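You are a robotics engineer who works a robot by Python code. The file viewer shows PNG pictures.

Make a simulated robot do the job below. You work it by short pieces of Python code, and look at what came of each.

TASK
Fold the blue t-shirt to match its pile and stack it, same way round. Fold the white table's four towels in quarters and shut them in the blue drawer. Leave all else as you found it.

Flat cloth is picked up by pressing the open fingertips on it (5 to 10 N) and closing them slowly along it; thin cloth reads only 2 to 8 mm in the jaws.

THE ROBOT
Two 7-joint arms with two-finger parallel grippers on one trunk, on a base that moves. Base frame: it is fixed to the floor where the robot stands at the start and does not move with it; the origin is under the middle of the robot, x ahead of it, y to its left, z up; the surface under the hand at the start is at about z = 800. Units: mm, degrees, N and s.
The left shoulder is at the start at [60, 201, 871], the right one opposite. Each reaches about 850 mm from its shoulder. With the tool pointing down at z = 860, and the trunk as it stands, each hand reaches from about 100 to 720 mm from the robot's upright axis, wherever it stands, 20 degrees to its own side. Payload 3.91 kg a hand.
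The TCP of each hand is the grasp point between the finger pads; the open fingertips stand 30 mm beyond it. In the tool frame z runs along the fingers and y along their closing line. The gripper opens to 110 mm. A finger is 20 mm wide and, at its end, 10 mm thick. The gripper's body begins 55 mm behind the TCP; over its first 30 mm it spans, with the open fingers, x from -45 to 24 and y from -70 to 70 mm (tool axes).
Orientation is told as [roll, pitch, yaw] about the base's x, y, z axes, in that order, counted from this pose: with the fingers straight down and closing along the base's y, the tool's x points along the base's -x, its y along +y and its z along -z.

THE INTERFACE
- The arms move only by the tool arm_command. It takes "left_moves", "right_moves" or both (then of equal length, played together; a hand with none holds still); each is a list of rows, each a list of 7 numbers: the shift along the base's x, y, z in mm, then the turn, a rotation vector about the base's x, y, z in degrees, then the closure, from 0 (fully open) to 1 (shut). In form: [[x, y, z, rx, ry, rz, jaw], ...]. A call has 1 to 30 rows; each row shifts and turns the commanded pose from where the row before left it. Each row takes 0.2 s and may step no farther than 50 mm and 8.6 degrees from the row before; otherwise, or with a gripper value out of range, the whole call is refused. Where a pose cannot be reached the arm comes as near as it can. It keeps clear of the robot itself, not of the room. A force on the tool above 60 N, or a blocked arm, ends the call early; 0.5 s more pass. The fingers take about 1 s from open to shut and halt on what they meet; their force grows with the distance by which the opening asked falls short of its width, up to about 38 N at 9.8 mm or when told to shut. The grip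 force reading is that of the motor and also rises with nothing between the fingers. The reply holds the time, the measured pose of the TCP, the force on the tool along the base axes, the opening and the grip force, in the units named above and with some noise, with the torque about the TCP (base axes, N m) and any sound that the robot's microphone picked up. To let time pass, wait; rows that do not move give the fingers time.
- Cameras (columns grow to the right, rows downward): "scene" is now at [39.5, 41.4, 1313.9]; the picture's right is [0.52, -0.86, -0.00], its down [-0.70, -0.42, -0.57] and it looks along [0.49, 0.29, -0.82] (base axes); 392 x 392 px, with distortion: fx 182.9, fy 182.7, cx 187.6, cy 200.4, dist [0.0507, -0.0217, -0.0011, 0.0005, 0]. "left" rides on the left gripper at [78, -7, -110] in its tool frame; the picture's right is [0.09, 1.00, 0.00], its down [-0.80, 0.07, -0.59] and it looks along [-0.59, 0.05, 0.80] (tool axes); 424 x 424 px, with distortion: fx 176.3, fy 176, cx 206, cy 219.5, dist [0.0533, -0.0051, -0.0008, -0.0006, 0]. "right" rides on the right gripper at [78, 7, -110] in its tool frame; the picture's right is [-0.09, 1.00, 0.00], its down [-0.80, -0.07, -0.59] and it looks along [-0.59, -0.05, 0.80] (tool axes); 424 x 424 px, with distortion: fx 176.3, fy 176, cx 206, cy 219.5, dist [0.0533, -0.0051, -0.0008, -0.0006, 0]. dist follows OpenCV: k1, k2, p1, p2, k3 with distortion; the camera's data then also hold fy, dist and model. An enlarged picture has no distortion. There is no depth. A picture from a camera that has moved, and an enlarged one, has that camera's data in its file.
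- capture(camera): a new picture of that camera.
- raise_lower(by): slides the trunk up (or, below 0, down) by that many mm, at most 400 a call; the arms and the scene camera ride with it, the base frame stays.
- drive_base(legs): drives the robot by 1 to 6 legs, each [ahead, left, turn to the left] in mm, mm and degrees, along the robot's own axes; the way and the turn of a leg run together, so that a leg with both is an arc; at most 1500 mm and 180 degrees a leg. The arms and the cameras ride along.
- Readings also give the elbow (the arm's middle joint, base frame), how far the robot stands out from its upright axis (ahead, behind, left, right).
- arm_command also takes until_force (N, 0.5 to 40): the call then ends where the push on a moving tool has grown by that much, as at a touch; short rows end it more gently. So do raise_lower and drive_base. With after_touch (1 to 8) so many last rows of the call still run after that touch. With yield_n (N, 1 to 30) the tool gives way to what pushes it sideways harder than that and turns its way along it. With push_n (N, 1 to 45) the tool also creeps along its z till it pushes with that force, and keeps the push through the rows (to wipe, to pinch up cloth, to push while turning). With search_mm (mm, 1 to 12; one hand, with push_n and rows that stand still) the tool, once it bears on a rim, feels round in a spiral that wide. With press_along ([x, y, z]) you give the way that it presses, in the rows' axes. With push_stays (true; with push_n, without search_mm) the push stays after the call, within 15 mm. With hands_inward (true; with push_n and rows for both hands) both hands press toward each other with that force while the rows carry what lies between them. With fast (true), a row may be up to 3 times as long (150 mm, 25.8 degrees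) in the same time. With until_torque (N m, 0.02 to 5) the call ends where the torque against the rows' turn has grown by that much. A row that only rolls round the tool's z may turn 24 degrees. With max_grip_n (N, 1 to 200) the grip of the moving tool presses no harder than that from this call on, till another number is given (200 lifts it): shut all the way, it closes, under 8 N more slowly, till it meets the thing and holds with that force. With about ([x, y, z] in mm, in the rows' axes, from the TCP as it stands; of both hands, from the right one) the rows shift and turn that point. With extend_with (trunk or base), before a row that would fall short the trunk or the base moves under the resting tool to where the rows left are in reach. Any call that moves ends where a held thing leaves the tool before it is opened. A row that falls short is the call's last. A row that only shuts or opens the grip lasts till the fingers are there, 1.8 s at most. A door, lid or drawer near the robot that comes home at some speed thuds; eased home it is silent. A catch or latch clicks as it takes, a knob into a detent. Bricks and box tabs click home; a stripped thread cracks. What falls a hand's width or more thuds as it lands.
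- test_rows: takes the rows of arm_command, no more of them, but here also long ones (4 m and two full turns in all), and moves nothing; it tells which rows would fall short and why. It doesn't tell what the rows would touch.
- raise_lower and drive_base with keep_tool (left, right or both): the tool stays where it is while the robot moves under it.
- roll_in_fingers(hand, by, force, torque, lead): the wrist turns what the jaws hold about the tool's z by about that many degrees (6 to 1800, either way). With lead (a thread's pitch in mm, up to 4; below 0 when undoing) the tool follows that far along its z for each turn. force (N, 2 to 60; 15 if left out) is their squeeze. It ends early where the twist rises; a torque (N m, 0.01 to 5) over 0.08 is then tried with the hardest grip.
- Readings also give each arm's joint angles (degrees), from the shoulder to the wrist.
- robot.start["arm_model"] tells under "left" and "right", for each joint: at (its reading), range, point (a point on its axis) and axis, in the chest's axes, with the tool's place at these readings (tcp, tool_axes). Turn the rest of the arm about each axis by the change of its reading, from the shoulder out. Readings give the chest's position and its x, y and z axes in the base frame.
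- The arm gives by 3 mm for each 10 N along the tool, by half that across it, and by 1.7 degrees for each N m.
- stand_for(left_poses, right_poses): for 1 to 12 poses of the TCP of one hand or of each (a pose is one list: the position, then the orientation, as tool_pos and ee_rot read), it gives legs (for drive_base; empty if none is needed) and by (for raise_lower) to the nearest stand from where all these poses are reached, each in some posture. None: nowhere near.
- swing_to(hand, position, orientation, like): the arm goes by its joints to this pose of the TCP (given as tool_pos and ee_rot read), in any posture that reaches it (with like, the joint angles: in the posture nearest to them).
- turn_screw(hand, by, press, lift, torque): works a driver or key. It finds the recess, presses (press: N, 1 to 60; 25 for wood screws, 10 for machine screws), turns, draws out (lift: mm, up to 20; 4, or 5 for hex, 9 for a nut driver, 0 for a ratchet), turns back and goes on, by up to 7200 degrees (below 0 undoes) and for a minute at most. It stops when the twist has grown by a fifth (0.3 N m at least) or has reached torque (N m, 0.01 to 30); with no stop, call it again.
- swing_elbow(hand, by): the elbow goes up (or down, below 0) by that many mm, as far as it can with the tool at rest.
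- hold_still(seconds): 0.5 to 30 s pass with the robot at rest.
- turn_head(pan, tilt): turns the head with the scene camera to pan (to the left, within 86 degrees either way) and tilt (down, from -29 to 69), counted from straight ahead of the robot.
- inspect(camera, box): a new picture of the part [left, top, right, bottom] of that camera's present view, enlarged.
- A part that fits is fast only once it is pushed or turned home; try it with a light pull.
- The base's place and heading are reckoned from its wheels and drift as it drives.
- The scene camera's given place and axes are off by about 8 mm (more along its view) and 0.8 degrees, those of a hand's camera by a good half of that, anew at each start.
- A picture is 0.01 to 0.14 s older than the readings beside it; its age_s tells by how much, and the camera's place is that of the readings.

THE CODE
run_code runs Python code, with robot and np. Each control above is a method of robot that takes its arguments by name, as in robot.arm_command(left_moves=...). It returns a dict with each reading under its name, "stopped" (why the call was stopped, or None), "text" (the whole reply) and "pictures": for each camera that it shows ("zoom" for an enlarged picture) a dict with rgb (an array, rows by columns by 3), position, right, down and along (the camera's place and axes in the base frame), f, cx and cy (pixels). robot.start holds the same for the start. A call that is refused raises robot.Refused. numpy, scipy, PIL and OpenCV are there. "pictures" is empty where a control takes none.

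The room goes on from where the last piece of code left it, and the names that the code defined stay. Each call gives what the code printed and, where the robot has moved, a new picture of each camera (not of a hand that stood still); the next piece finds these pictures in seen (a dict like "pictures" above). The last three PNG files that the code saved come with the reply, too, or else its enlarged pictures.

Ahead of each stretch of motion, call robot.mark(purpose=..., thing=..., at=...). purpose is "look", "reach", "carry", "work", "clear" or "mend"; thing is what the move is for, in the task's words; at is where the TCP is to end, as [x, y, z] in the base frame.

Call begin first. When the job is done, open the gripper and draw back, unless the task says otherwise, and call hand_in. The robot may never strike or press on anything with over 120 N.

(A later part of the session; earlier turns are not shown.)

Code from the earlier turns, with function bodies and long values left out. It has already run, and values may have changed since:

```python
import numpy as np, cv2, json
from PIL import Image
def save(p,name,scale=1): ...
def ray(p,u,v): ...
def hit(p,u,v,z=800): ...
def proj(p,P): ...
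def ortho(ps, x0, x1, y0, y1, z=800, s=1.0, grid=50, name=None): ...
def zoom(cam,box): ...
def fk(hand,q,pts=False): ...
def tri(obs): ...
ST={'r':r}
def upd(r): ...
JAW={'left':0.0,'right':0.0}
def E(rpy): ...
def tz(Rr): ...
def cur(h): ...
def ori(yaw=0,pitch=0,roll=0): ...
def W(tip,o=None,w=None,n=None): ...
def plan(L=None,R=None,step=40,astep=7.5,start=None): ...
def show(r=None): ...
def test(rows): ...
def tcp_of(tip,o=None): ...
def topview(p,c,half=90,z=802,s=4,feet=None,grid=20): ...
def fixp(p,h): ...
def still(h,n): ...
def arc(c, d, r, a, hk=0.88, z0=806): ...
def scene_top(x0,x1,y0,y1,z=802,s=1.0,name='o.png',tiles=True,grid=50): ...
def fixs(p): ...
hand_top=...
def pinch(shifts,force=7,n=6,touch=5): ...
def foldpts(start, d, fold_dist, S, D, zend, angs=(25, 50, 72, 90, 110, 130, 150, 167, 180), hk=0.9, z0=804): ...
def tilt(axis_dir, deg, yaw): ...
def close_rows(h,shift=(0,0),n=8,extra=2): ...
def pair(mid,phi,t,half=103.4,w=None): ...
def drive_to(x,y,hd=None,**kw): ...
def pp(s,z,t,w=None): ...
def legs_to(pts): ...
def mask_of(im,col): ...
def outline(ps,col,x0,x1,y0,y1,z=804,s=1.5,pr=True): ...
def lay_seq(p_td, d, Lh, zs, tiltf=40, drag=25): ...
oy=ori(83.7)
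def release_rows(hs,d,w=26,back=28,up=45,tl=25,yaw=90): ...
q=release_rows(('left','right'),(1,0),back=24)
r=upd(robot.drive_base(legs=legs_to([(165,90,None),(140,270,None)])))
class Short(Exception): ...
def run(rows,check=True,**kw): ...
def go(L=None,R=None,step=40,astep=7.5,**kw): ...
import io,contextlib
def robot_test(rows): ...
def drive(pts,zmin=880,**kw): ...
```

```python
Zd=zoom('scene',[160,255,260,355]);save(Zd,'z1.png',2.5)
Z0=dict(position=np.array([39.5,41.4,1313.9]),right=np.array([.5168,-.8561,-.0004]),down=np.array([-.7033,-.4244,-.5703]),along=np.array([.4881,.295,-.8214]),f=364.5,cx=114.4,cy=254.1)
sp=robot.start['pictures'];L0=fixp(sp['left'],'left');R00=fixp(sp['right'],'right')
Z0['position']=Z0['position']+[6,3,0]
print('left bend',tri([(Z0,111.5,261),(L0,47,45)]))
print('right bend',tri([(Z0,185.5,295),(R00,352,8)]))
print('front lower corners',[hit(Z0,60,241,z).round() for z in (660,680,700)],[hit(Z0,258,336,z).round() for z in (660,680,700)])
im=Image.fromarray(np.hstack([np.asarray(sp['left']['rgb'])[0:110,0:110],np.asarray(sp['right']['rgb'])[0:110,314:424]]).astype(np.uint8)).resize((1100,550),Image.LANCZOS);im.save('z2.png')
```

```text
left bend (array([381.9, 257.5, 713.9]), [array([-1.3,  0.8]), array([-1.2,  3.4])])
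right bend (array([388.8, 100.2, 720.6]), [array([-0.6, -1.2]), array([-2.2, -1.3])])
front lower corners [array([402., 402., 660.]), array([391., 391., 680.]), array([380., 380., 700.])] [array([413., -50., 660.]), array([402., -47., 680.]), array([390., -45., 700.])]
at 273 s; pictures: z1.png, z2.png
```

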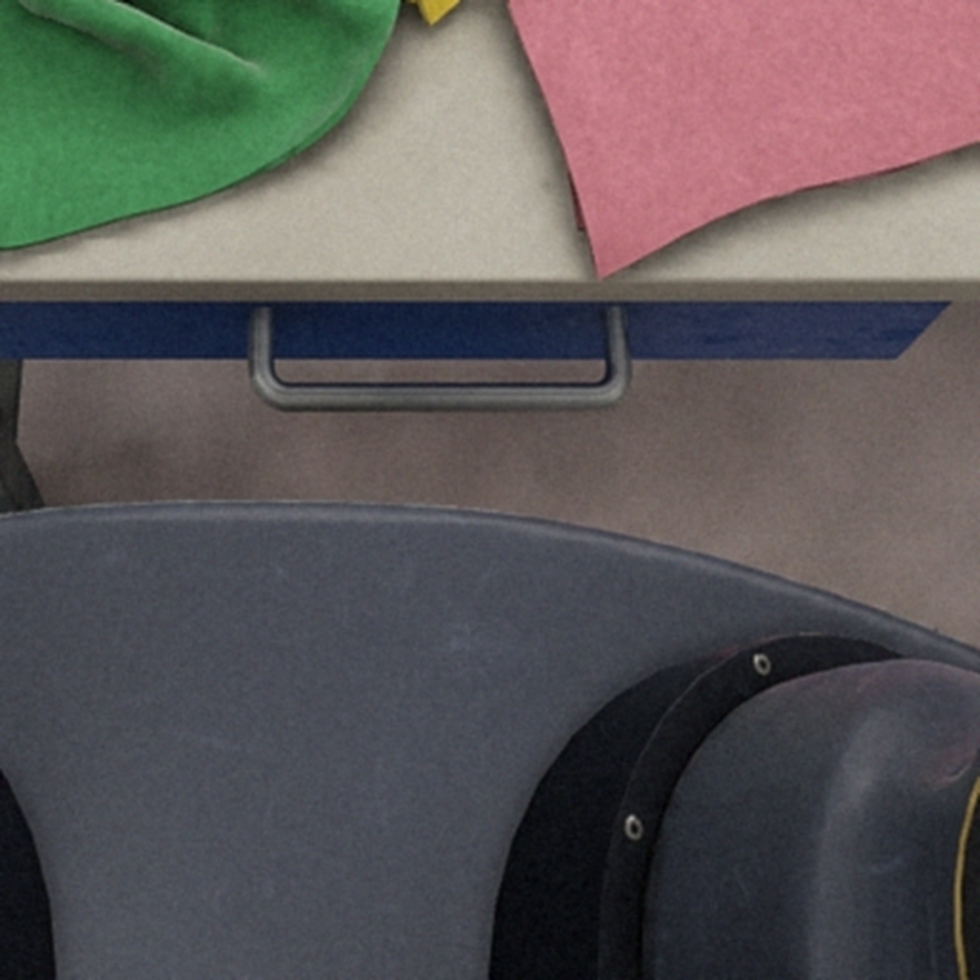

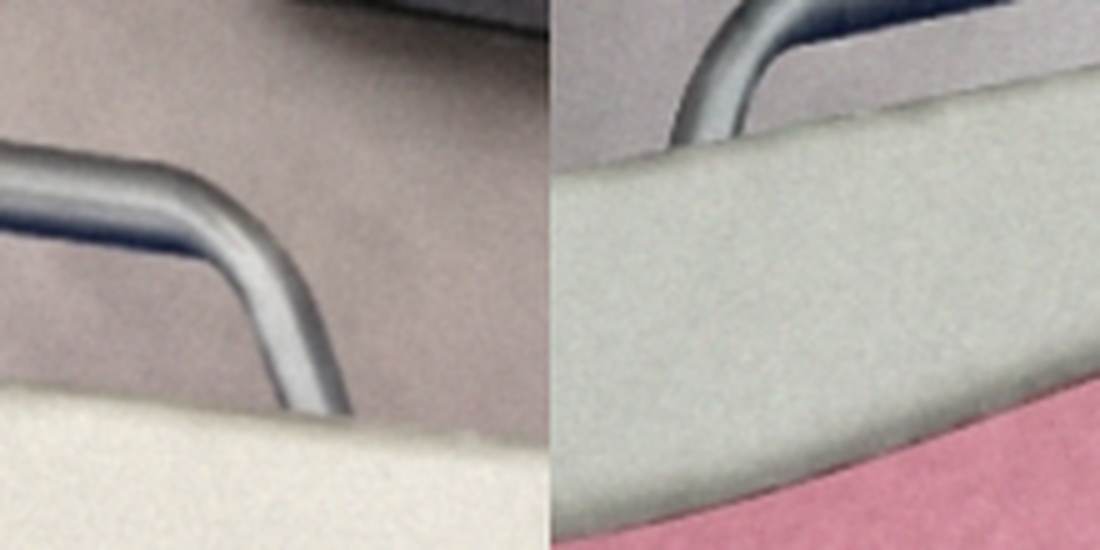

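```python
Zdf=fixs(Zd)
for uv in [(272,397),(440,396),(608,394)]: print(hit(Zdf,uv[0]/2.5,uv[1]/2.5,712).round(1))
print('edge',hit(Zdf,440/2.5,281/2.5,801).round(1),'front bottom',[hit(Zdf,440/2.5,359/2.5,z).round() for z in (630,650)])
HB=hit(Zdf,440/2.5,396/2.5,712)
robot.mark(purpose='reach',thing='blue drawer: handle',at=[float(HB[0]-11),float(HB[1]),721])
drive([(-300,120,0)])
oh=tilt((-1,0),52,90)
pre=HB-55*tz(oh)
go([W([300,250,860],tilt((-1,0),35,70),44),W(pre,oh,44)],None,step=38)
Zs=fixs(zoom('scene',[140,185,230,275]));save(Zs,'z1.png',2)
```

```text
[406.5 258.1 712. ]
[405.9 183.1 712. ]
[405.8 108.  712. ]
edge [429.4 187.7 801. ] front bottom [array([441., 175., 630.]), array([436., 176., 650.])]
t 275.8 stopped: None base [-302.7, 109.7, 0.4]
  left tip [191.7 332.7 986.1] rot [0.0, -0.2, 31.0] F [0.1, -0.1, -0.1] w 29.8 g 0.1 q [11, 36, 16, 95, -36, 57, 55]
  right tip [ 201.  -278.1  985.7] rot [-0.1, 0.0, 60.9] F [0.3, 0.2, 0.1] w 29.8 g 0.0 q [15, 34, -5, 84, -19, 57, -70]
t 279.0 stopped: None base [-302.7, 109.7, 0.4]
  left tip [363.8 183.8 745.3] rot [-52.1, -0.1, 89.8] F [-0.5, 2.7, 1.5] w 43.8 g 0.0 q [-38, 104, -51, 78, 8, -26, 135]
  right tip [ 201.4 -278.7  985.1] rot [0.0, 0.0, 60.9] F [0.5, 0.2, -0.1] w 29.8 g 0.0 q [15, 34, -5, 84, -19, 57, -70]
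at 279 s; pictures: scene, right, left, z1.png
```

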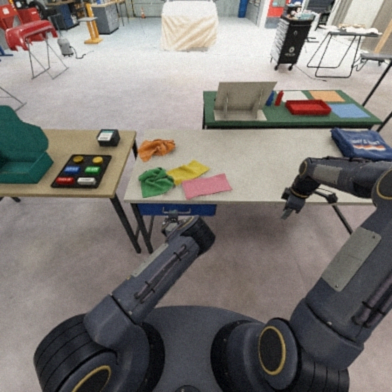

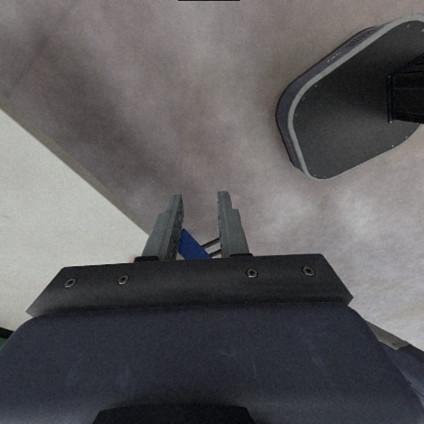

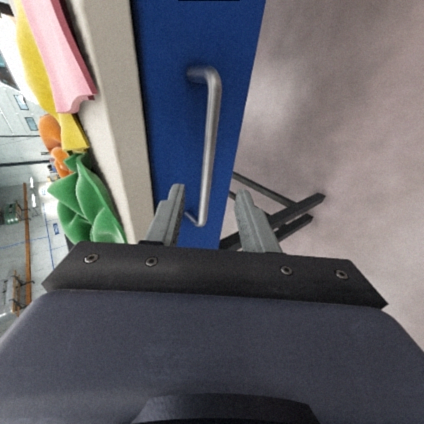

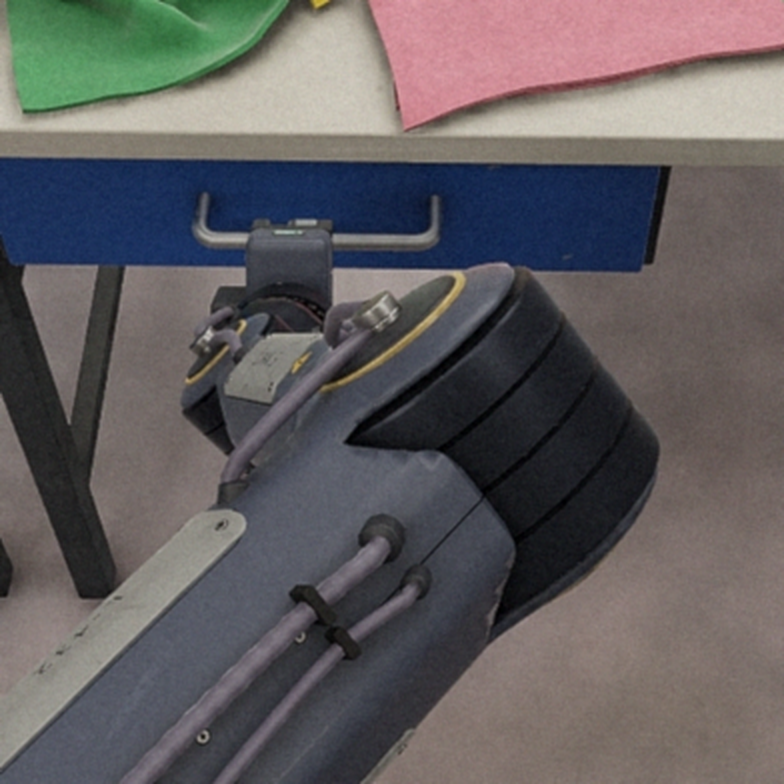

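```python
Lx=fixp(seen['left'],'left')
print('R bend',tri([(Lx,214,77),(Zs,430/2,240/2),(Zdf,614/2.5,392/2.5)]))
print('L bend',tri([(Lx,202,223),(Zs,205/2,238/2),(Zdf,266/2.5,393/2.5)]))
print('R foot',tri([(Lx,188,75),(Zs,435/2,197/2)]))
print('L foot',tri([(Lx,186,214),(Zs,205/2,195/2)]))
print(ST['r']['left_elbow'])
g=HB+14*tz(oh)
test(plan([W(g,oh,44),W(g,oh,0),W(g+[-300,0,0])],None))
```

```text
R bend (array([406.6, 100.9, 715.1]), [array([1.8, 1.7]), array([-2.8, -0.4]), array([ 4.3, -0.9])])
L bend (array([409.2, 255.9, 712.7]), [array([0.8, 0.1]), array([-3.5,  0. ]), array([ 4.4, -1.2])])
R foot (array([438.3,  96.7, 721.6]), [array([ 0.3, -4.8]), array([-2.3, -0.1])])
L foot (array([437.4, 252.8, 723. ]), [array([-0.5, -0.4]), array([-0.3,  0.6])])
[14.0, 90.0, 1139.0]
every row is in reach
at 279 s; pictures: scene
```

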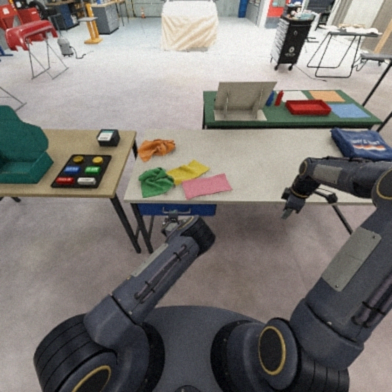

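```python
HB=np.array([405,180,713.]);g=HB+13*tz(oh)
go([W(g,oh,32,n=4)],None)
r=run({'left':[[0,0,0,0,0,0,1.0]]});show()
robot.mark(purpose='work',thing='blue drawer: pull open',at=[float(g[0]-300),180,723])
if r['left_width']>5:
    r=run({'left':[[-s,0,0,0,0,0,1.0] for s in (3,5,7,10,12,12,12)]},yield_n=6,check=False);show()
```

```text
t 280.4 stopped: None base [-302.7, 109.7, 0.4]
  left tip [414.5 179.2 704.8] rot [-51.9, 0.2, 90.3] F [-0.7, 2.5, 1.6] w 31.8 g 0.0 q [-30, 111, -54, 57, 12, -16, 132]
  right tip [ 201.3 -278.9  985.2] rot [0.0, 0.0, 60.9] F [0.3, 0.3, 0.0] w 29.8 g 0.1 q [15, 34, -5, 84, -19, 57, -70]
t 281.4 stopped: None base [-302.6, 109.7, 0.5]
  left tip [417.  179.7 708.2] rot [-52.2, 0.1, 90.2] F [2.9, 4.2, 7.5] w 11.8 g 37.4 q [-30, 111, -55, 57, 12, -16, 131]
  right tip [ 201.5 -278.7  985. ] rot [0.0, 0.0, 60.9] F [0.6, 0.2, 0.1] w 29.8 g 0.1 q [15, 34, -5, 84, -19, 57, -70]
t 283.3 stopped: None base [-302.7, 109.7, 0.5]
  left tip [354.8 180.2 708.2] rot [-51.9, 0.0, 90.0] F [2.2, 4.5, 7.1] w 11.8 g 38.1 q [-37, 109, -50, 74, 14, -26, 131]
  right tip [ 201.2 -278.5  985.3] rot [0.0, 0.0, 60.9] F [0.5, 0.4, 0.2] w 29.8 g 0.0 q [15, 34, -5, 84, -19, 57, -70]
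at 283 s; pictures: scene, left
```

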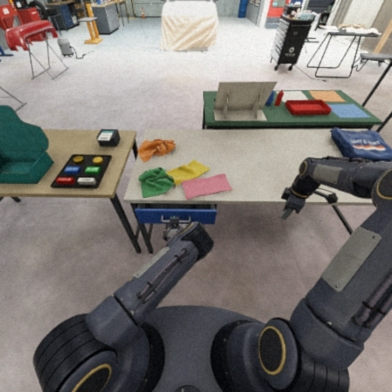

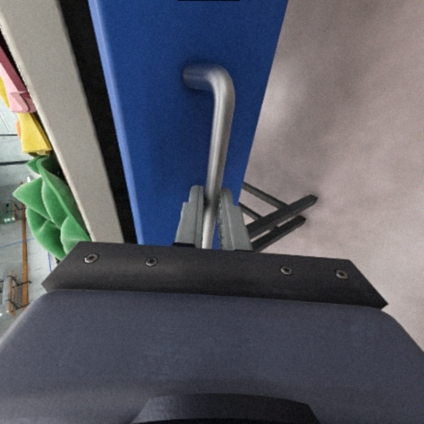

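```python
r=run({'left':[[-12,0,0.1,0,0,0,1.0] for s in range(20)]},yield_n=6,until_force=16,check=False);show()
save(zoom('scene',[120,185,240,305]),'z1.png',2)
```

```text
t 293.3 stopped: None base [-302.7, 109.7, 0.4]
  left tip [114.4 182.5 708.3] rot [-51.6, -0.2, 90.3] F [2.4, 8.5, 2.7] w 11.8 g 38.4 q [-57, 112, -28, 112, 34, -58, 128]
  right tip [ 201.4 -278.6  985.2] rot [0.0, 0.0, 60.9] F [0.4, 0.2, 0.3] w 29.8 g 0.0 q [15, 34, -5, 84, -19, 57, -70]
at 293 s; pictures: scene, left, z1.png
```

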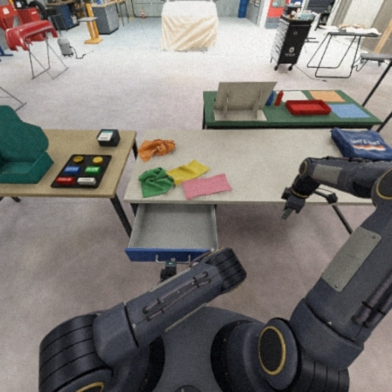

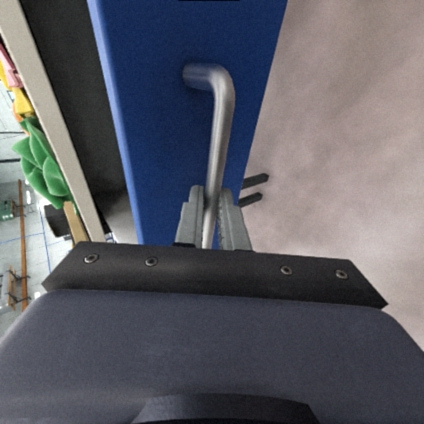

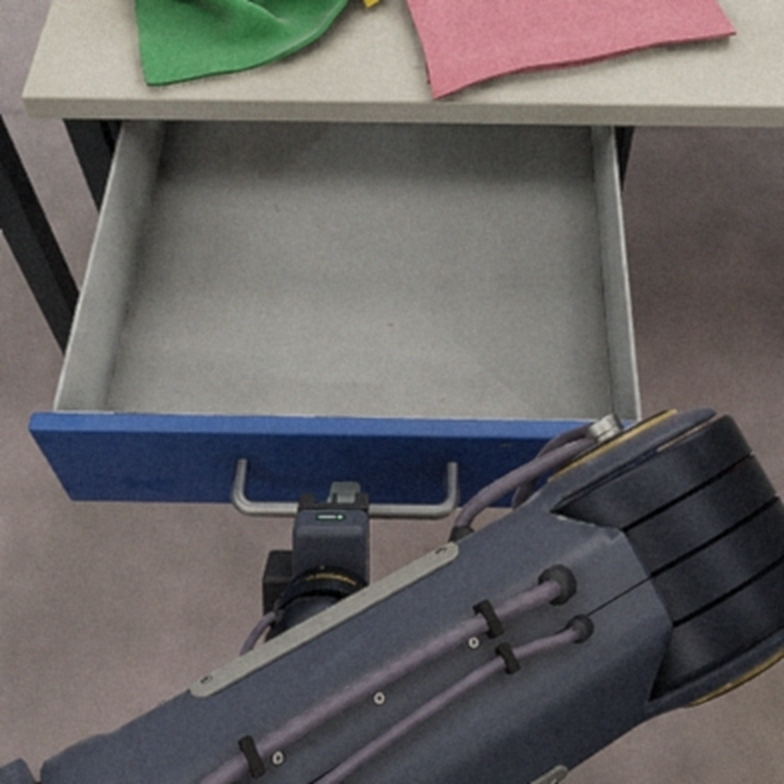

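```python
robot.mark(purpose='clear',thing='blue drawer: handle',at=[200,420,1000])
p,o=cur('left')
go([W(p+[0,0,1],None,32,n=1),W(p+[0,0,2],None,32,n=2),W(p-38*tz(o),None,32),W(p+[-35,60,110],tilt((-1,0),30,80),44)],None)
r=upd(robot.swing_to(hand='left',position=[200,440,1000],orientation=[0,0,0],like=[20,35,0,100,-20,55,0]));show()
ZD=fixs(zoom('scene',[118,190,230,302]));save(ZD,'z1.png',2.5)
```

```text
Traceback (most recent call last):
  File "code60", line 4, in <module>
    go([W(p+[0,0,1],None,32,n=1),W(p+[0,0,2],None,32,n=2),W(p-38*tz(o),None,32),W(p+[-35,60,110],tilt((-1,0),30,80),44)],None)
    ~~^^^^^^^^^^^^^^^^^^^^^^^^^^^^^^^^^^^^^^^^^^^^^^^^^^^^^^^^^^^^^^^^^^^^^^^^^^^^^^^^^^^^^^^^^^^^^^^^^^^^^^^^^^^^^^^^^^^^^^^^
  File "code54", line 20, in go
    if 'every row' not in t: raise Short(t)
                             ^^^^^^^^^^^^^^
Short: left hand would fall short: row 4 (row 4: the arm would meet the robot's body; short by 20.0 mm and 0.0 degrees; another posture of the arm reaches the last pose; with extend_with the robot looks for a place from which the rows are in reach)
at 293 s; pictures: scene
```

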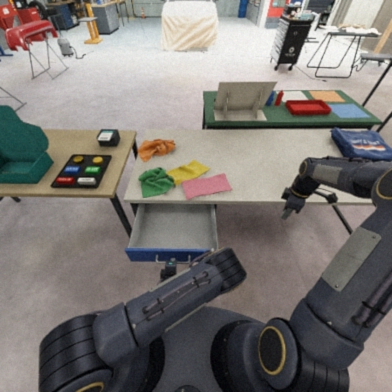

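```python
p,o=cur('left')
go([W(p+[0,0,1],None,30,n=1),W(p+[0,0,2],None,30,n=2),W(p+[-8,0,10],tilt((-1,0),42,90)),W(p+[-24,3,38],tilt((-1,0),30,90)),W(p+[-20,30,110],tilt((-1,0),15,80),44)],None)
r=upd(robot.swing_to(hand='left',position=[200,440,1000],orientation=[0,0,0],like=[20,35,0,100,-20,55,0]));show()
ZD=fixs(zoom('scene',[118,190,230,302]));save(ZD,'z1.png',2.5)
```

```text
t 295.8 stopped: None base [-302.7, 109.7, 0.4]
  left tip [ 93.5 210.  818.8] rot [-14.0, -2.3, 79.9] F [0.1, 0.3, 0.2] w 44.0 g 0.0 q [-39, 63, -29, 123, -14, -8, 116]
  right tip [ 201.4 -278.5  985.1] rot [0.0, 0.0, 60.9] F [0.2, 0.2, 0.2] w 29.8 g 0.0 q [15, 34, -5, 84, -19, 57, -70]
t 299.3 stopped: None base [-302.7, 109.7, 0.4]
  left tip [200.2 439.6 970. ] rot [-0.2, -0.1, 0.0] F [0.2, -0.1, -0.3] w 44.0 g 0.1 q [10, 35, -4, 89, -22, 53, -1]
  right tip [ 201.4 -277.9  985.5] rot [0.0, 0.1, 60.9] F [0.3, 0.0, 0.3] w 29.8 g 0.1 q [15, 34, -5, 84, -19, 57, -70]
at 299 s; pictures: scene, left, z1.png
```

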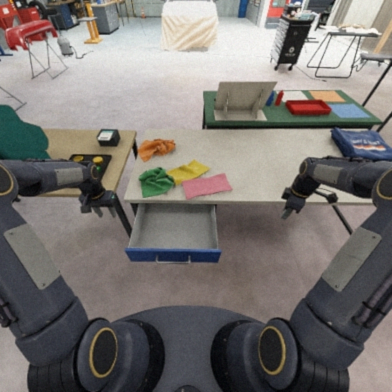

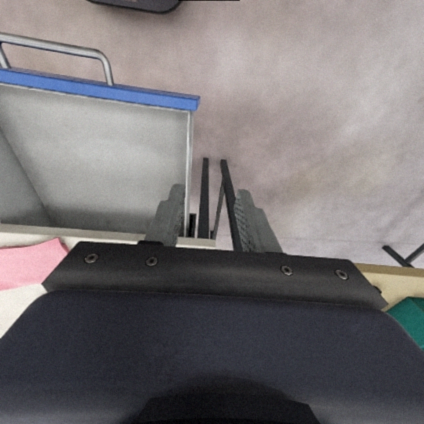

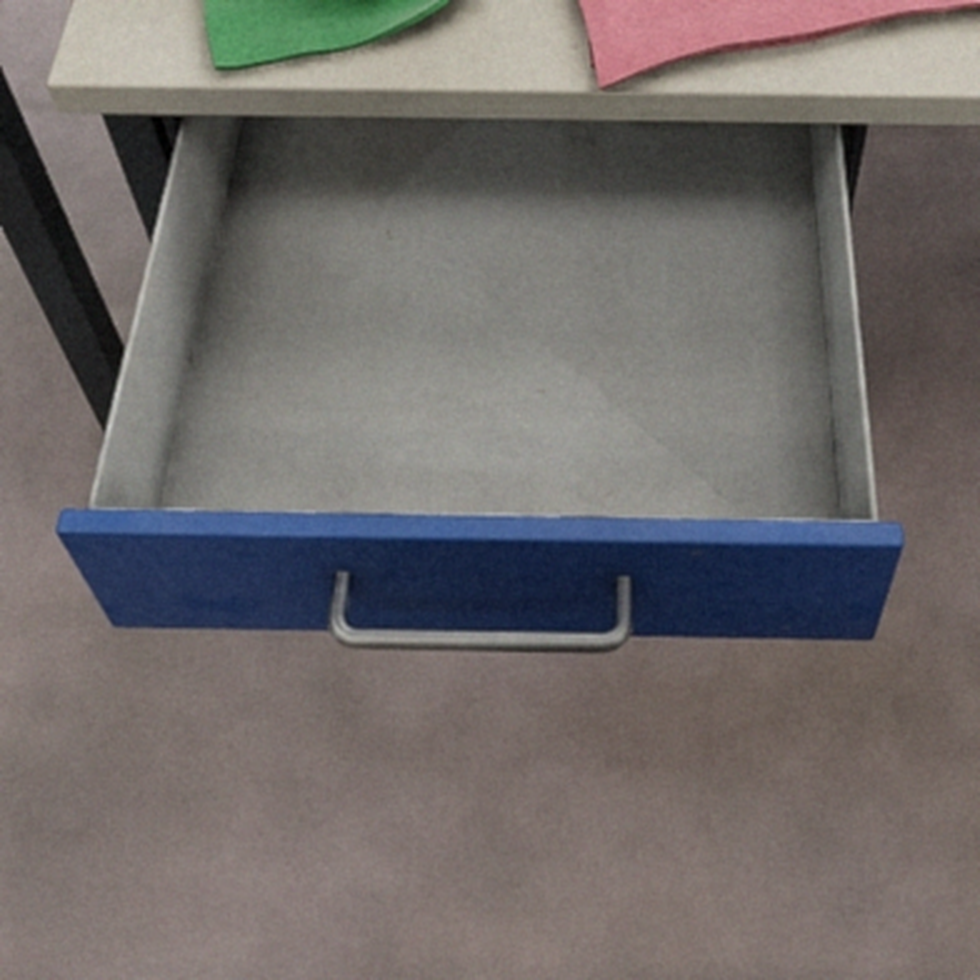

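```python
Lx=fixp(seen['left'],'left');k=2.5
print('panel top-left front',tri([(Lx,199.5,97),(ZD,57/k,530/k)]))
print('panel top-left back',tri([(Lx,196.5,111),(ZD,63/k,510/k)]))
print('left wall top front',tri([(Lx,191,112),(ZD,93/k,506/k)]))
print('table corner',tri([(Lx,215,247),(ZD,49/k,86/k)]))
for z in (750,760):
    print(z,'Lwall',hit(ZD,93/k,506/k,z).round(),hit(ZD,182/k,118/k,z).round(),'Rwall',hit(ZD,876/k,518/k,z).round(),hit(ZD,838/k,126/k,z).round())
for z in (640,650,660,670):
    print(z,'Lfloor',hit(ZD,160/k,505/k,z).round(),hit(ZD,240/k,120/k,z).round(),'Rfloor',hit(ZD,840/k,515/k,z).round(),hit(ZD,810/k,128/k,z).round(),' L-cam right junction',hit(Lx,50,215,z).round(),hit(Lx,10,145,z).round())
```

```text
panel top-left front (array([141.4, 415.4, 762. ]), [array([-2.6,  2.6]), array([-3.4,  2.6])])
panel top-left back (array([158.4, 414.1, 756.2]), [array([-0.8,  0.8]), array([-1.1,  0.9])])
left wall top front (array([163.5, 402.7, 746.5]), [array([-1.7,  1.9]), array([-2.4,  2.2])])
table corner (array([452.2, 481.2, 779. ]), [array([-0.1, -0.3]), array([-0.3, -0.5])])
750 Lwall [165. 399. 750.] [447. 397. 750.] Rwall [159. -42. 750.] [441. -46. 750.]
760 Lwall [160. 395. 760.] [439. 394. 760.] Rwall [154. -41. 760.] [433. -45. 760.]
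640 Lfloor [218. 394. 640.] [535. 390. 640.] Rfloor [213. -39. 640.] [528. -45. 640.]  L-cam right junction [495. -31. 640.] [288. -32. 640.]
650 Lfloor [214. 391. 650.] [527. 387. 650.] Rfloor [208. -38. 650.] [520. -43. 650.]  L-cam right junction [487. -21. 650.] [285. -22. 650.]
660 Lfloor [209. 388. 660.] [518. 384. 660.] Rfloor [203. -36. 660.] [512. -42. 660.]  L-cam right junction [480. -11. 660.] [281. -13. 660.]
670 Lfloor [204. 385. 670.] [510. 381. 670.] Rfloor [198. -35. 670.] [504. -40. 670.]  L-cam right junction [472.  -1. 670.] [278.  -3. 670.]
at 299 s; pictures: none, as the robot has not moved
```

```python
print('panel bottom',[hit(ZD,113/k,626/k,z).round() for z in (620,630,640,650)])
robot.mark(purpose='reach',thing='pink towel',at=[540,0,836])
drive([(30,100,0)])
_=scene_top(100,900,-250,550,s=1.3,z=808)
Pp,cp,kp=outline(ST['top'],'pink',400,700,-200,200,z=808)
Py,cy,ky=outline(ST['top'],'yellow',500,850,-100,300,z=808)
```

```text
panel bottom [array([147., 415., 620.]), array([143., 412., 630.]), array([140., 408., 640.]), array([136., 405., 650.])]
t 301.9 stopped: None base [26.2, 93.2, -0.7]
  left tip [536.3 419.7 969.9] rot [-0.2, -0.1, -0.8] F [0.2, 0.0, -0.1] w 44.0 g 0.0 q [10, 35, -4, 89, -22, 53, -1]
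  right tip [ 526.7 -297.7  985.1] rot [0.0, 0.1, 60.1] F [0.6, 0.3, 0.1] w 29.8 g 0.0 q [15, 34, -5, 84, -19, 57, -70]
pink centre [540.1  -3.2] area 39981 rect [152. 293.] 15.2 corners [[430.0, 117.0], [504.0, -156.0], [645.0, -128.0], [573.0, 146.0]]
yellow centre [665.2 106.9] area 33591 rect [156. 272.] 36.0 corners [[539.0, 178.0], [698.0, -40.0], [790.0, 67.0], [651.0, 252.0]]
at 302 s; pictures: scene, right, left, o.png
```

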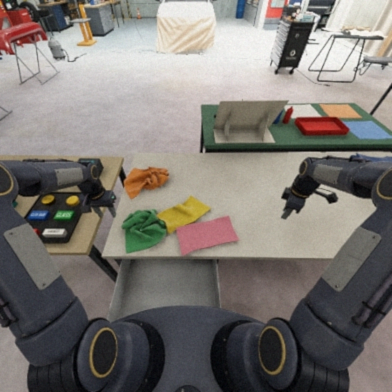

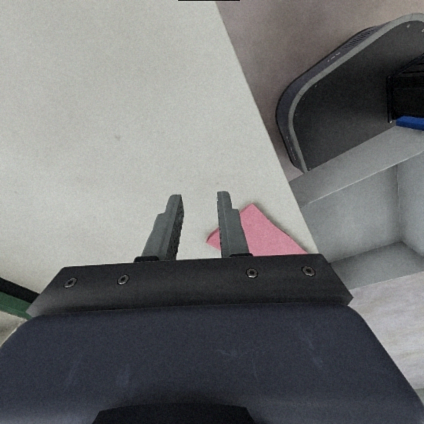

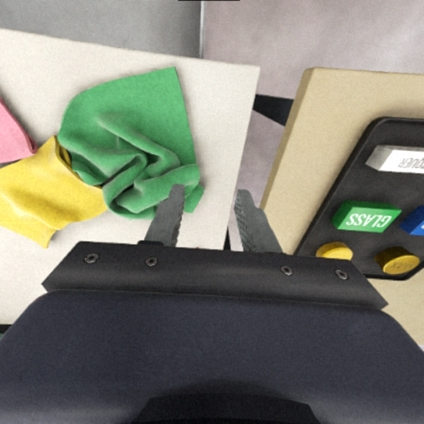

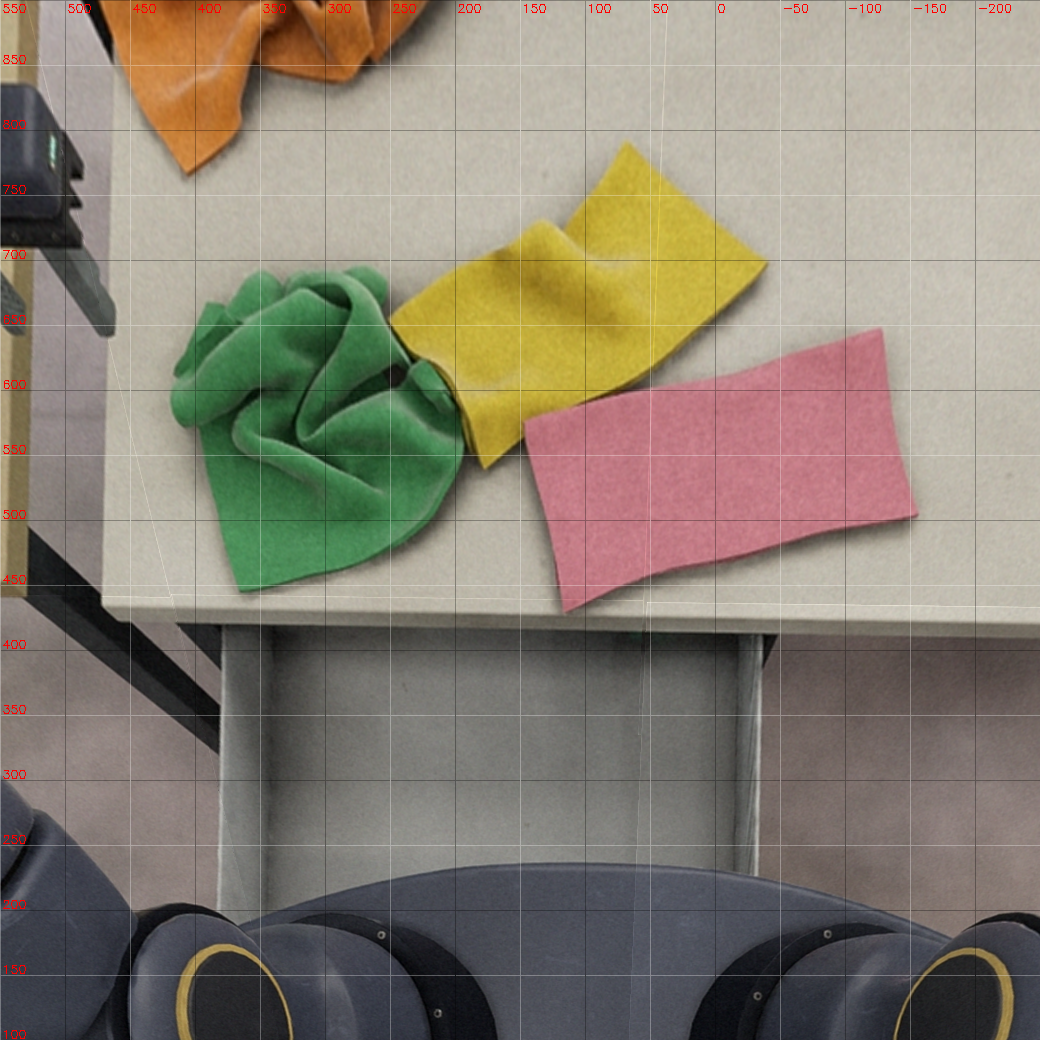

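```python
def pinch(shifts,force=7,n=6,touch=4):
    rows={h:still(h,touch)+close_rows(h,s,n=n,extra=1) for h,s in shifts.items()}
    r=run(rows,push_n=force);show(r);return r
op=ori(15)
go([W([540,120,905],ori(10),50),W([541,-2,850],op,50),W([541,-2,815],op,50,n=2)],None)
ax=op.apply([-1,0,0])[:2]
r=pinch({'left':tuple(ax*7)},n=7,touch=5)
robot.mark(purpose='carry',thing='pink towel: fold in quarters, into the blue drawer',at=[330,150,680])
p,o=cur('left')
go([W(p+[0,0,60]),W(p+[-10,0,120]),W(p+[-40,0,160],ori(8))],None,step=25)
save(zoom('scene',[160,185,250,275]),'z1.png',2)
save(zoom('right',[130,130,330,330]),'z2.png',2)
```

```text
t 305.8 stopped: None base [26.3, 93.2, -0.7]
  left tip [541.   -1.8 815.8] rot [-0.1, 0.0, 14.7] F [0.2, 0.1, 0.2] w 50.0 g 0.1 q [-32, 79, -6, 66, -15, 46, 57]
  right tip [ 526.3 -298.7  985.2] rot [0.0, 0.0, 60.1] F [0.5, 0.0, 0.2] w 29.8 g 0.1 q [15, 34, -5, 84, -19, 57, -70]
t 308.6 stopped: None base [26.3, 93.2, -0.7]
  left tip [535.4  -4.7 807.4] rot [-0.1, -0.4, 15.0] F [0.6, 1.0, 6.8] w 8.2 g 38.2 q [-32, 80, -7, 67, -15, 44, 58]
  right tip [ 526.4 -298.6  984.8] rot [0.0, 0.0, 60.1] F [0.4, -0.1, -0.1] w 29.8 g 0.0 q [15, 34, -5, 84, -19, 57, -70]
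t 310.7 stopped: None base [26.3, 93.2, -0.7]
  left tip [494.   -3.8 964.2] rot [0.1, 0.5, 8.2] F [0.1, -0.3, -0.4] w 8.0 g 37.2 q [-39, 58, -4, 78, -14, 57, 54]
  right tip [ 526.7 -298.8  984.7] rot [0.0, 0.0, 60.1] F [0.1, 0.3, 0.1] w 29.8 g 0.0 q [15, 34, -5, 84, -19, 57, -70]
at 312 s; pictures: scene, left, z1.png, z2.png
```

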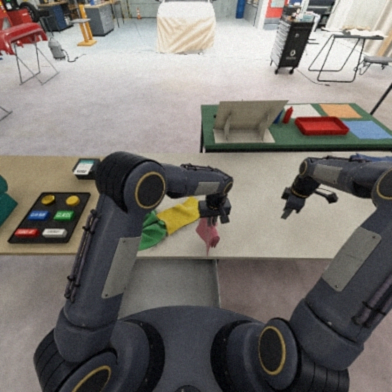

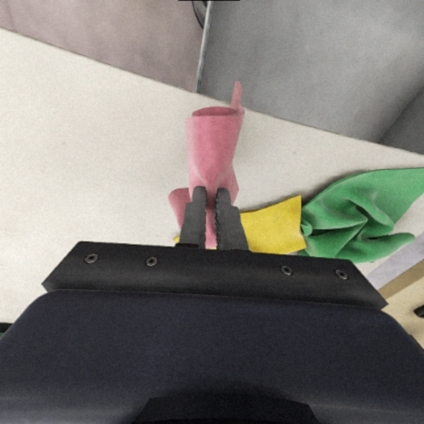

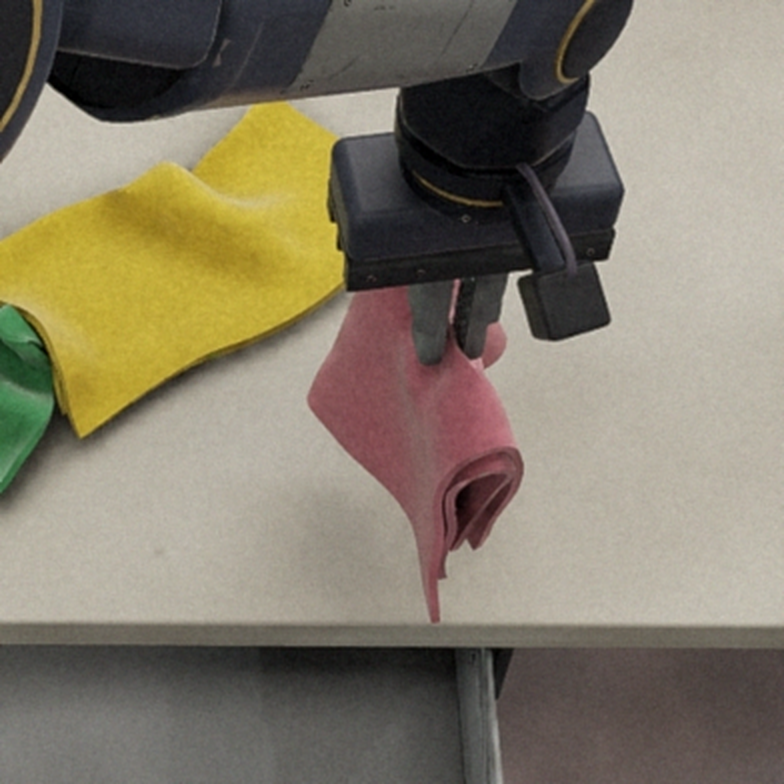

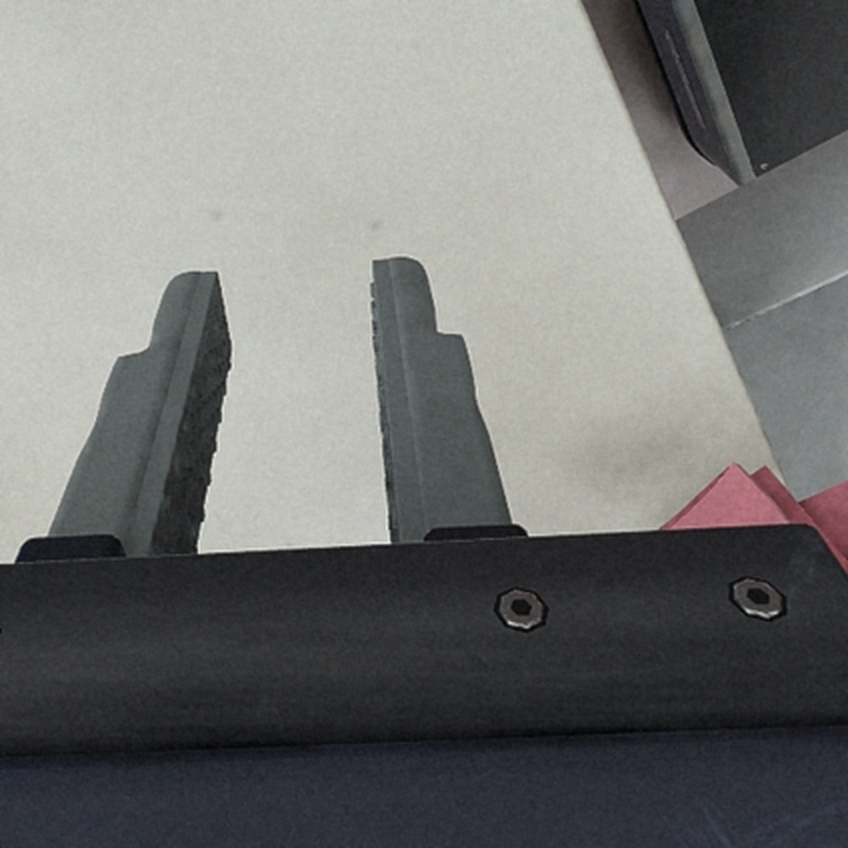

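```python
Sx=fixs(seen['scene']);Lx=fixp(seen['left'],'left')
print('near-left bottom',tri([(Sx,160+436*90/784,185+622*90/784),(Lx,238,82)]))
print('ridge near end',tri([(Sx,160+490*90/784,185+447*90/784),(Lx,215,114)]))
print('far right',tri([(Sx,160+503*90/784,185+345*90/784),(Lx,170,194)]))
print('far-left bottom',[hit(Sx,160+308*90/784,185+400*90/784,z).round() for z in (840,860,880)])
Zf=fixs(zoom('scene',[135,250,200,315]));save(Zf,'z1.png',2)
```

```text
near-left bottom (array([404.5,   1.7, 864. ]), [array([-1.4, -0.8]), array([-4.3, -5.6])])
ridge near end (array([429.9, -18.1, 981.2]), [array([-0.3, -0.2]), array([-1.6, -1.7])])
far right (array([532.7, -46.2, 901.3]), [array([-0.2, -0.3]), array([-0.5, -1.2])])
far-left bottom [array([536.,  51., 840.]), array([524.,  52., 860.]), array([513.,  53., 880.])]
at 314 s; pictures: z1.png
```

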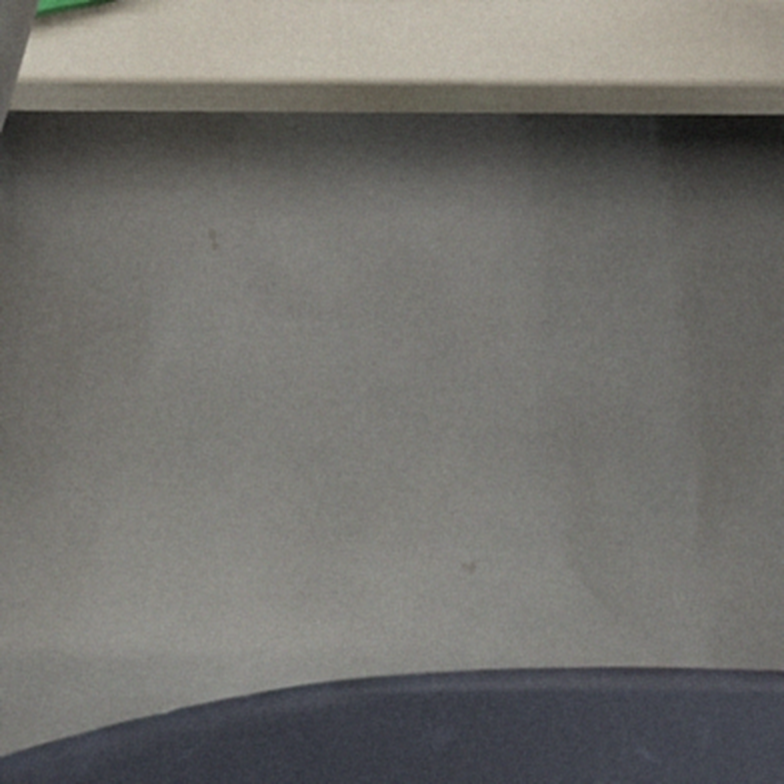

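```python
print(tri([(ZD,389/2.5,232/2.5),(Zf,214/2,240/2)]),tri([(ZD,520/2.5,417/2.5),(Zf,470/2,568/2)]))
def lean(t,d=(0,1),yaw=0): return tilt(d,t,yaw)
go([W([400,5,955],ori(0)),W([335,12,900]),W([325,14,800]),W([325,16,762]),W([325,50,752],lean(4)),W([325,92,748],lean(10))],None,step=25)
save(zoom('scene',[150,235,240,325]),'z1.png',2)
```

```text
(array([428.9, 267.2, 642.8]), [array([-0.4, -0.1]), array([0.7, 0. ])]) (array([315.1, 164.6, 578.1]), [array([3.4, 0.1]), array([-7.3, -0.1])])
t 318.5 stopped: None base [26.2, 93.1, -0.7]
  left tip [324.8  91.6 748.1] rot [-9.9, 0.0, -0.3] F [-0.1, -0.2, -0.2] w 7.8 g 36.0 q [-37, 76, -14, 120, -30, -11, 63]
  right tip [ 526.3 -298.9  984.9] rot [0.0, 0.0, 60.1] F [0.4, 0.1, 0.3] w 29.8 g 0.0 q [15, 34, -5, 84, -19, 57, -70]
at 319 s; pictures: scene, left, z1.png
```

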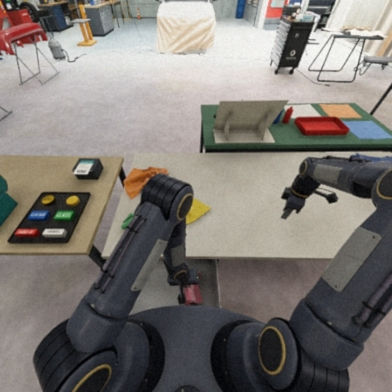

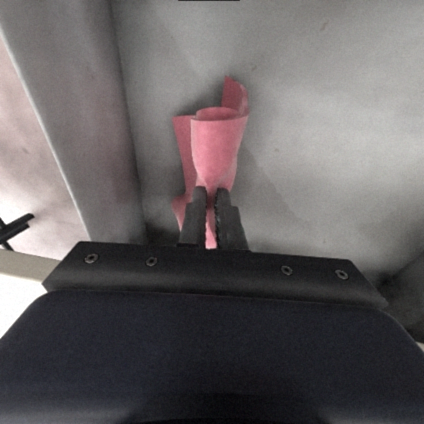

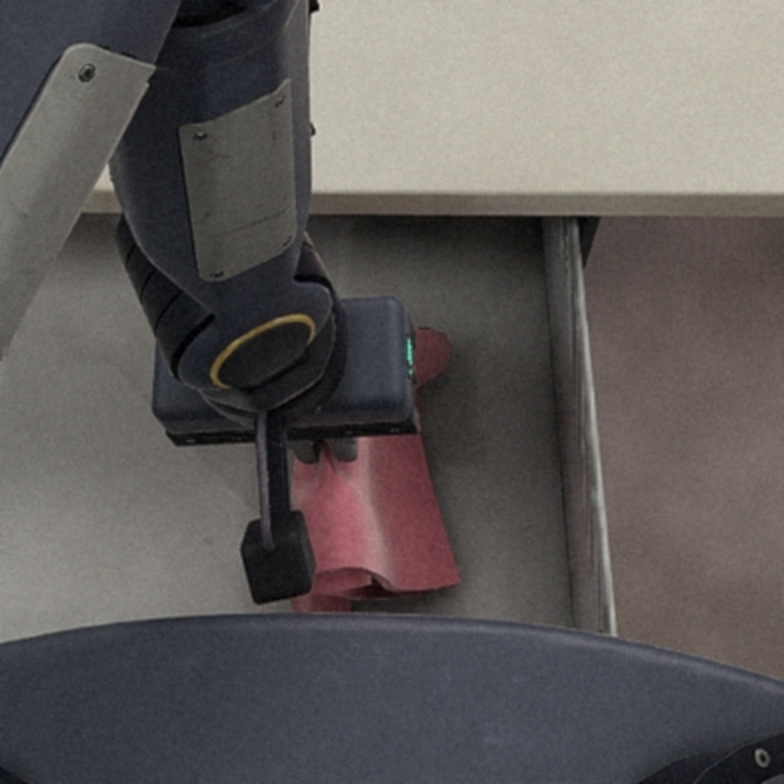

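```python
go([W([325,135,726],lean(20)),W([325,175,692],lean(30)),W([325,203,664],lean(36))],None,step=22)
save(zoom('left',[60,40,330,310]),'z2.png',2)
save(zoom('scene',[150,235,240,325]),'z1.png',2)
```

```text
t 320.9 stopped: None base [26.2, 93.1, -0.7]
  left tip [325.  204.4 663.7] rot [-35.9, -0.2, 0.1] F [-0.4, 0.0, 0.8] w 7.2 g 34.5 q [12, 85, -19, 110, -75, -36, 57]
  right tip [ 526.4 -298.3  985.1] rot [0.0, 0.0, 60.1] F [0.5, 0.3, 0.3] w 29.8 g 0.0 q [15, 34, -5, 84, -19, 57, -70]
at 321 s; pictures: scene, left, z2.png, z1.png
```

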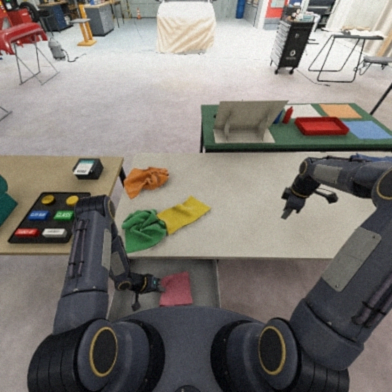

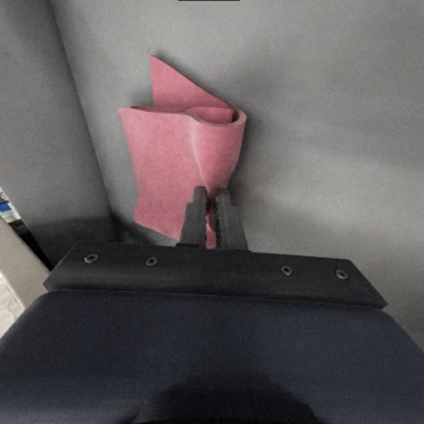

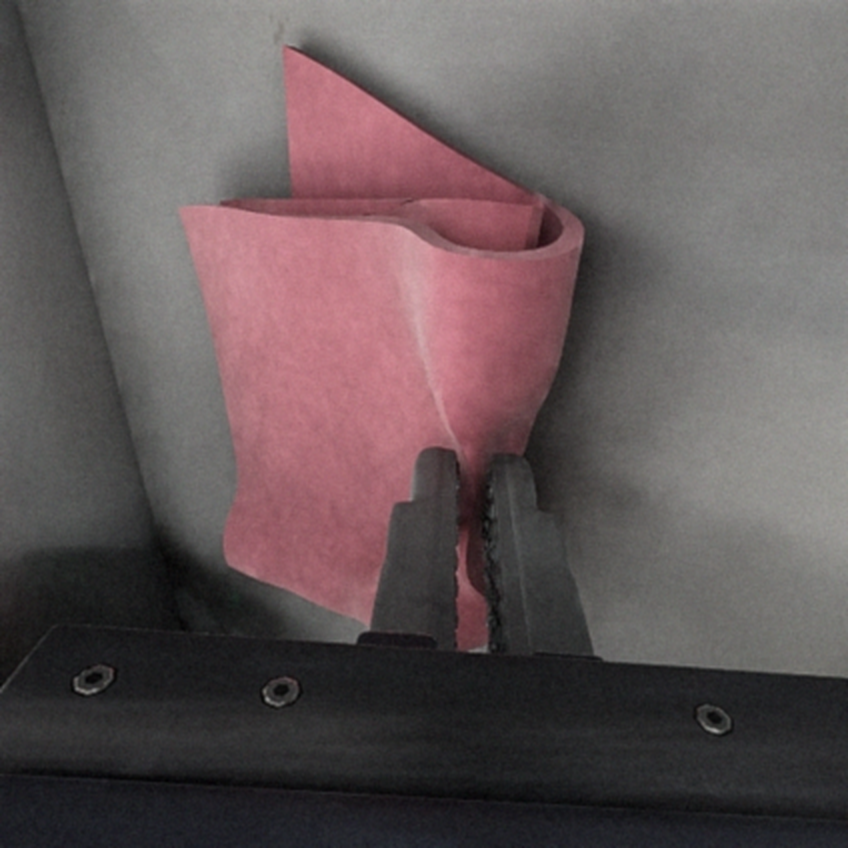

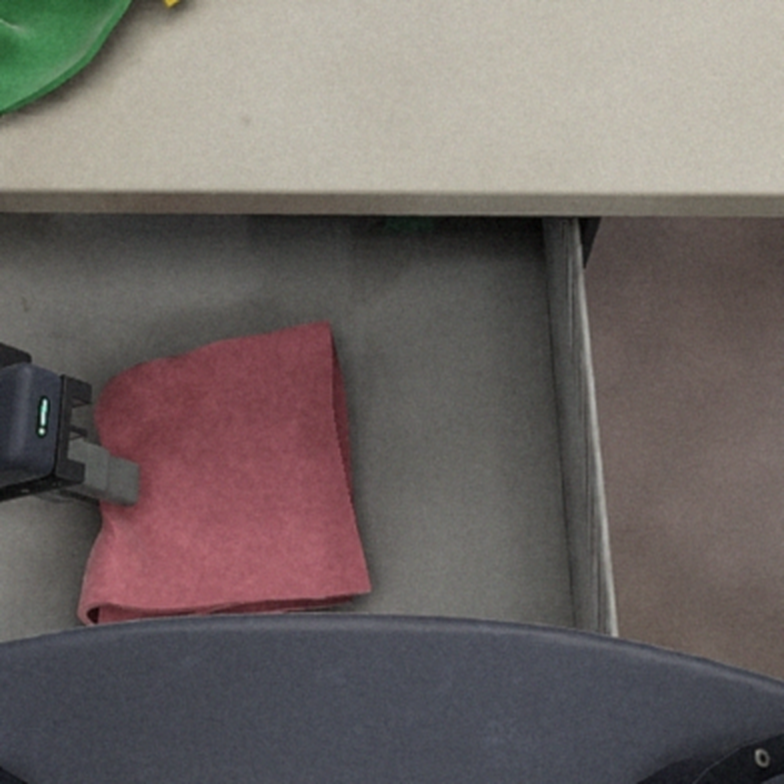

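```python
Zl=fixp(zoom('left',[90,30,310,250]),'left')
a=topview(Zl,(290,140),half=140,z=646,s=2.6);b=topview(fixs(zoom('scene',[150,255,215,320])),(290,140),half=140,z=655,s=2.6)
Image.fromarray(np.hstack([a,b])).save('o1.png')
save(zoom('left',[115,45,255,185]),'z2.png',2)
```

```text
at 321 s; pictures: o1.png, z2.png
```

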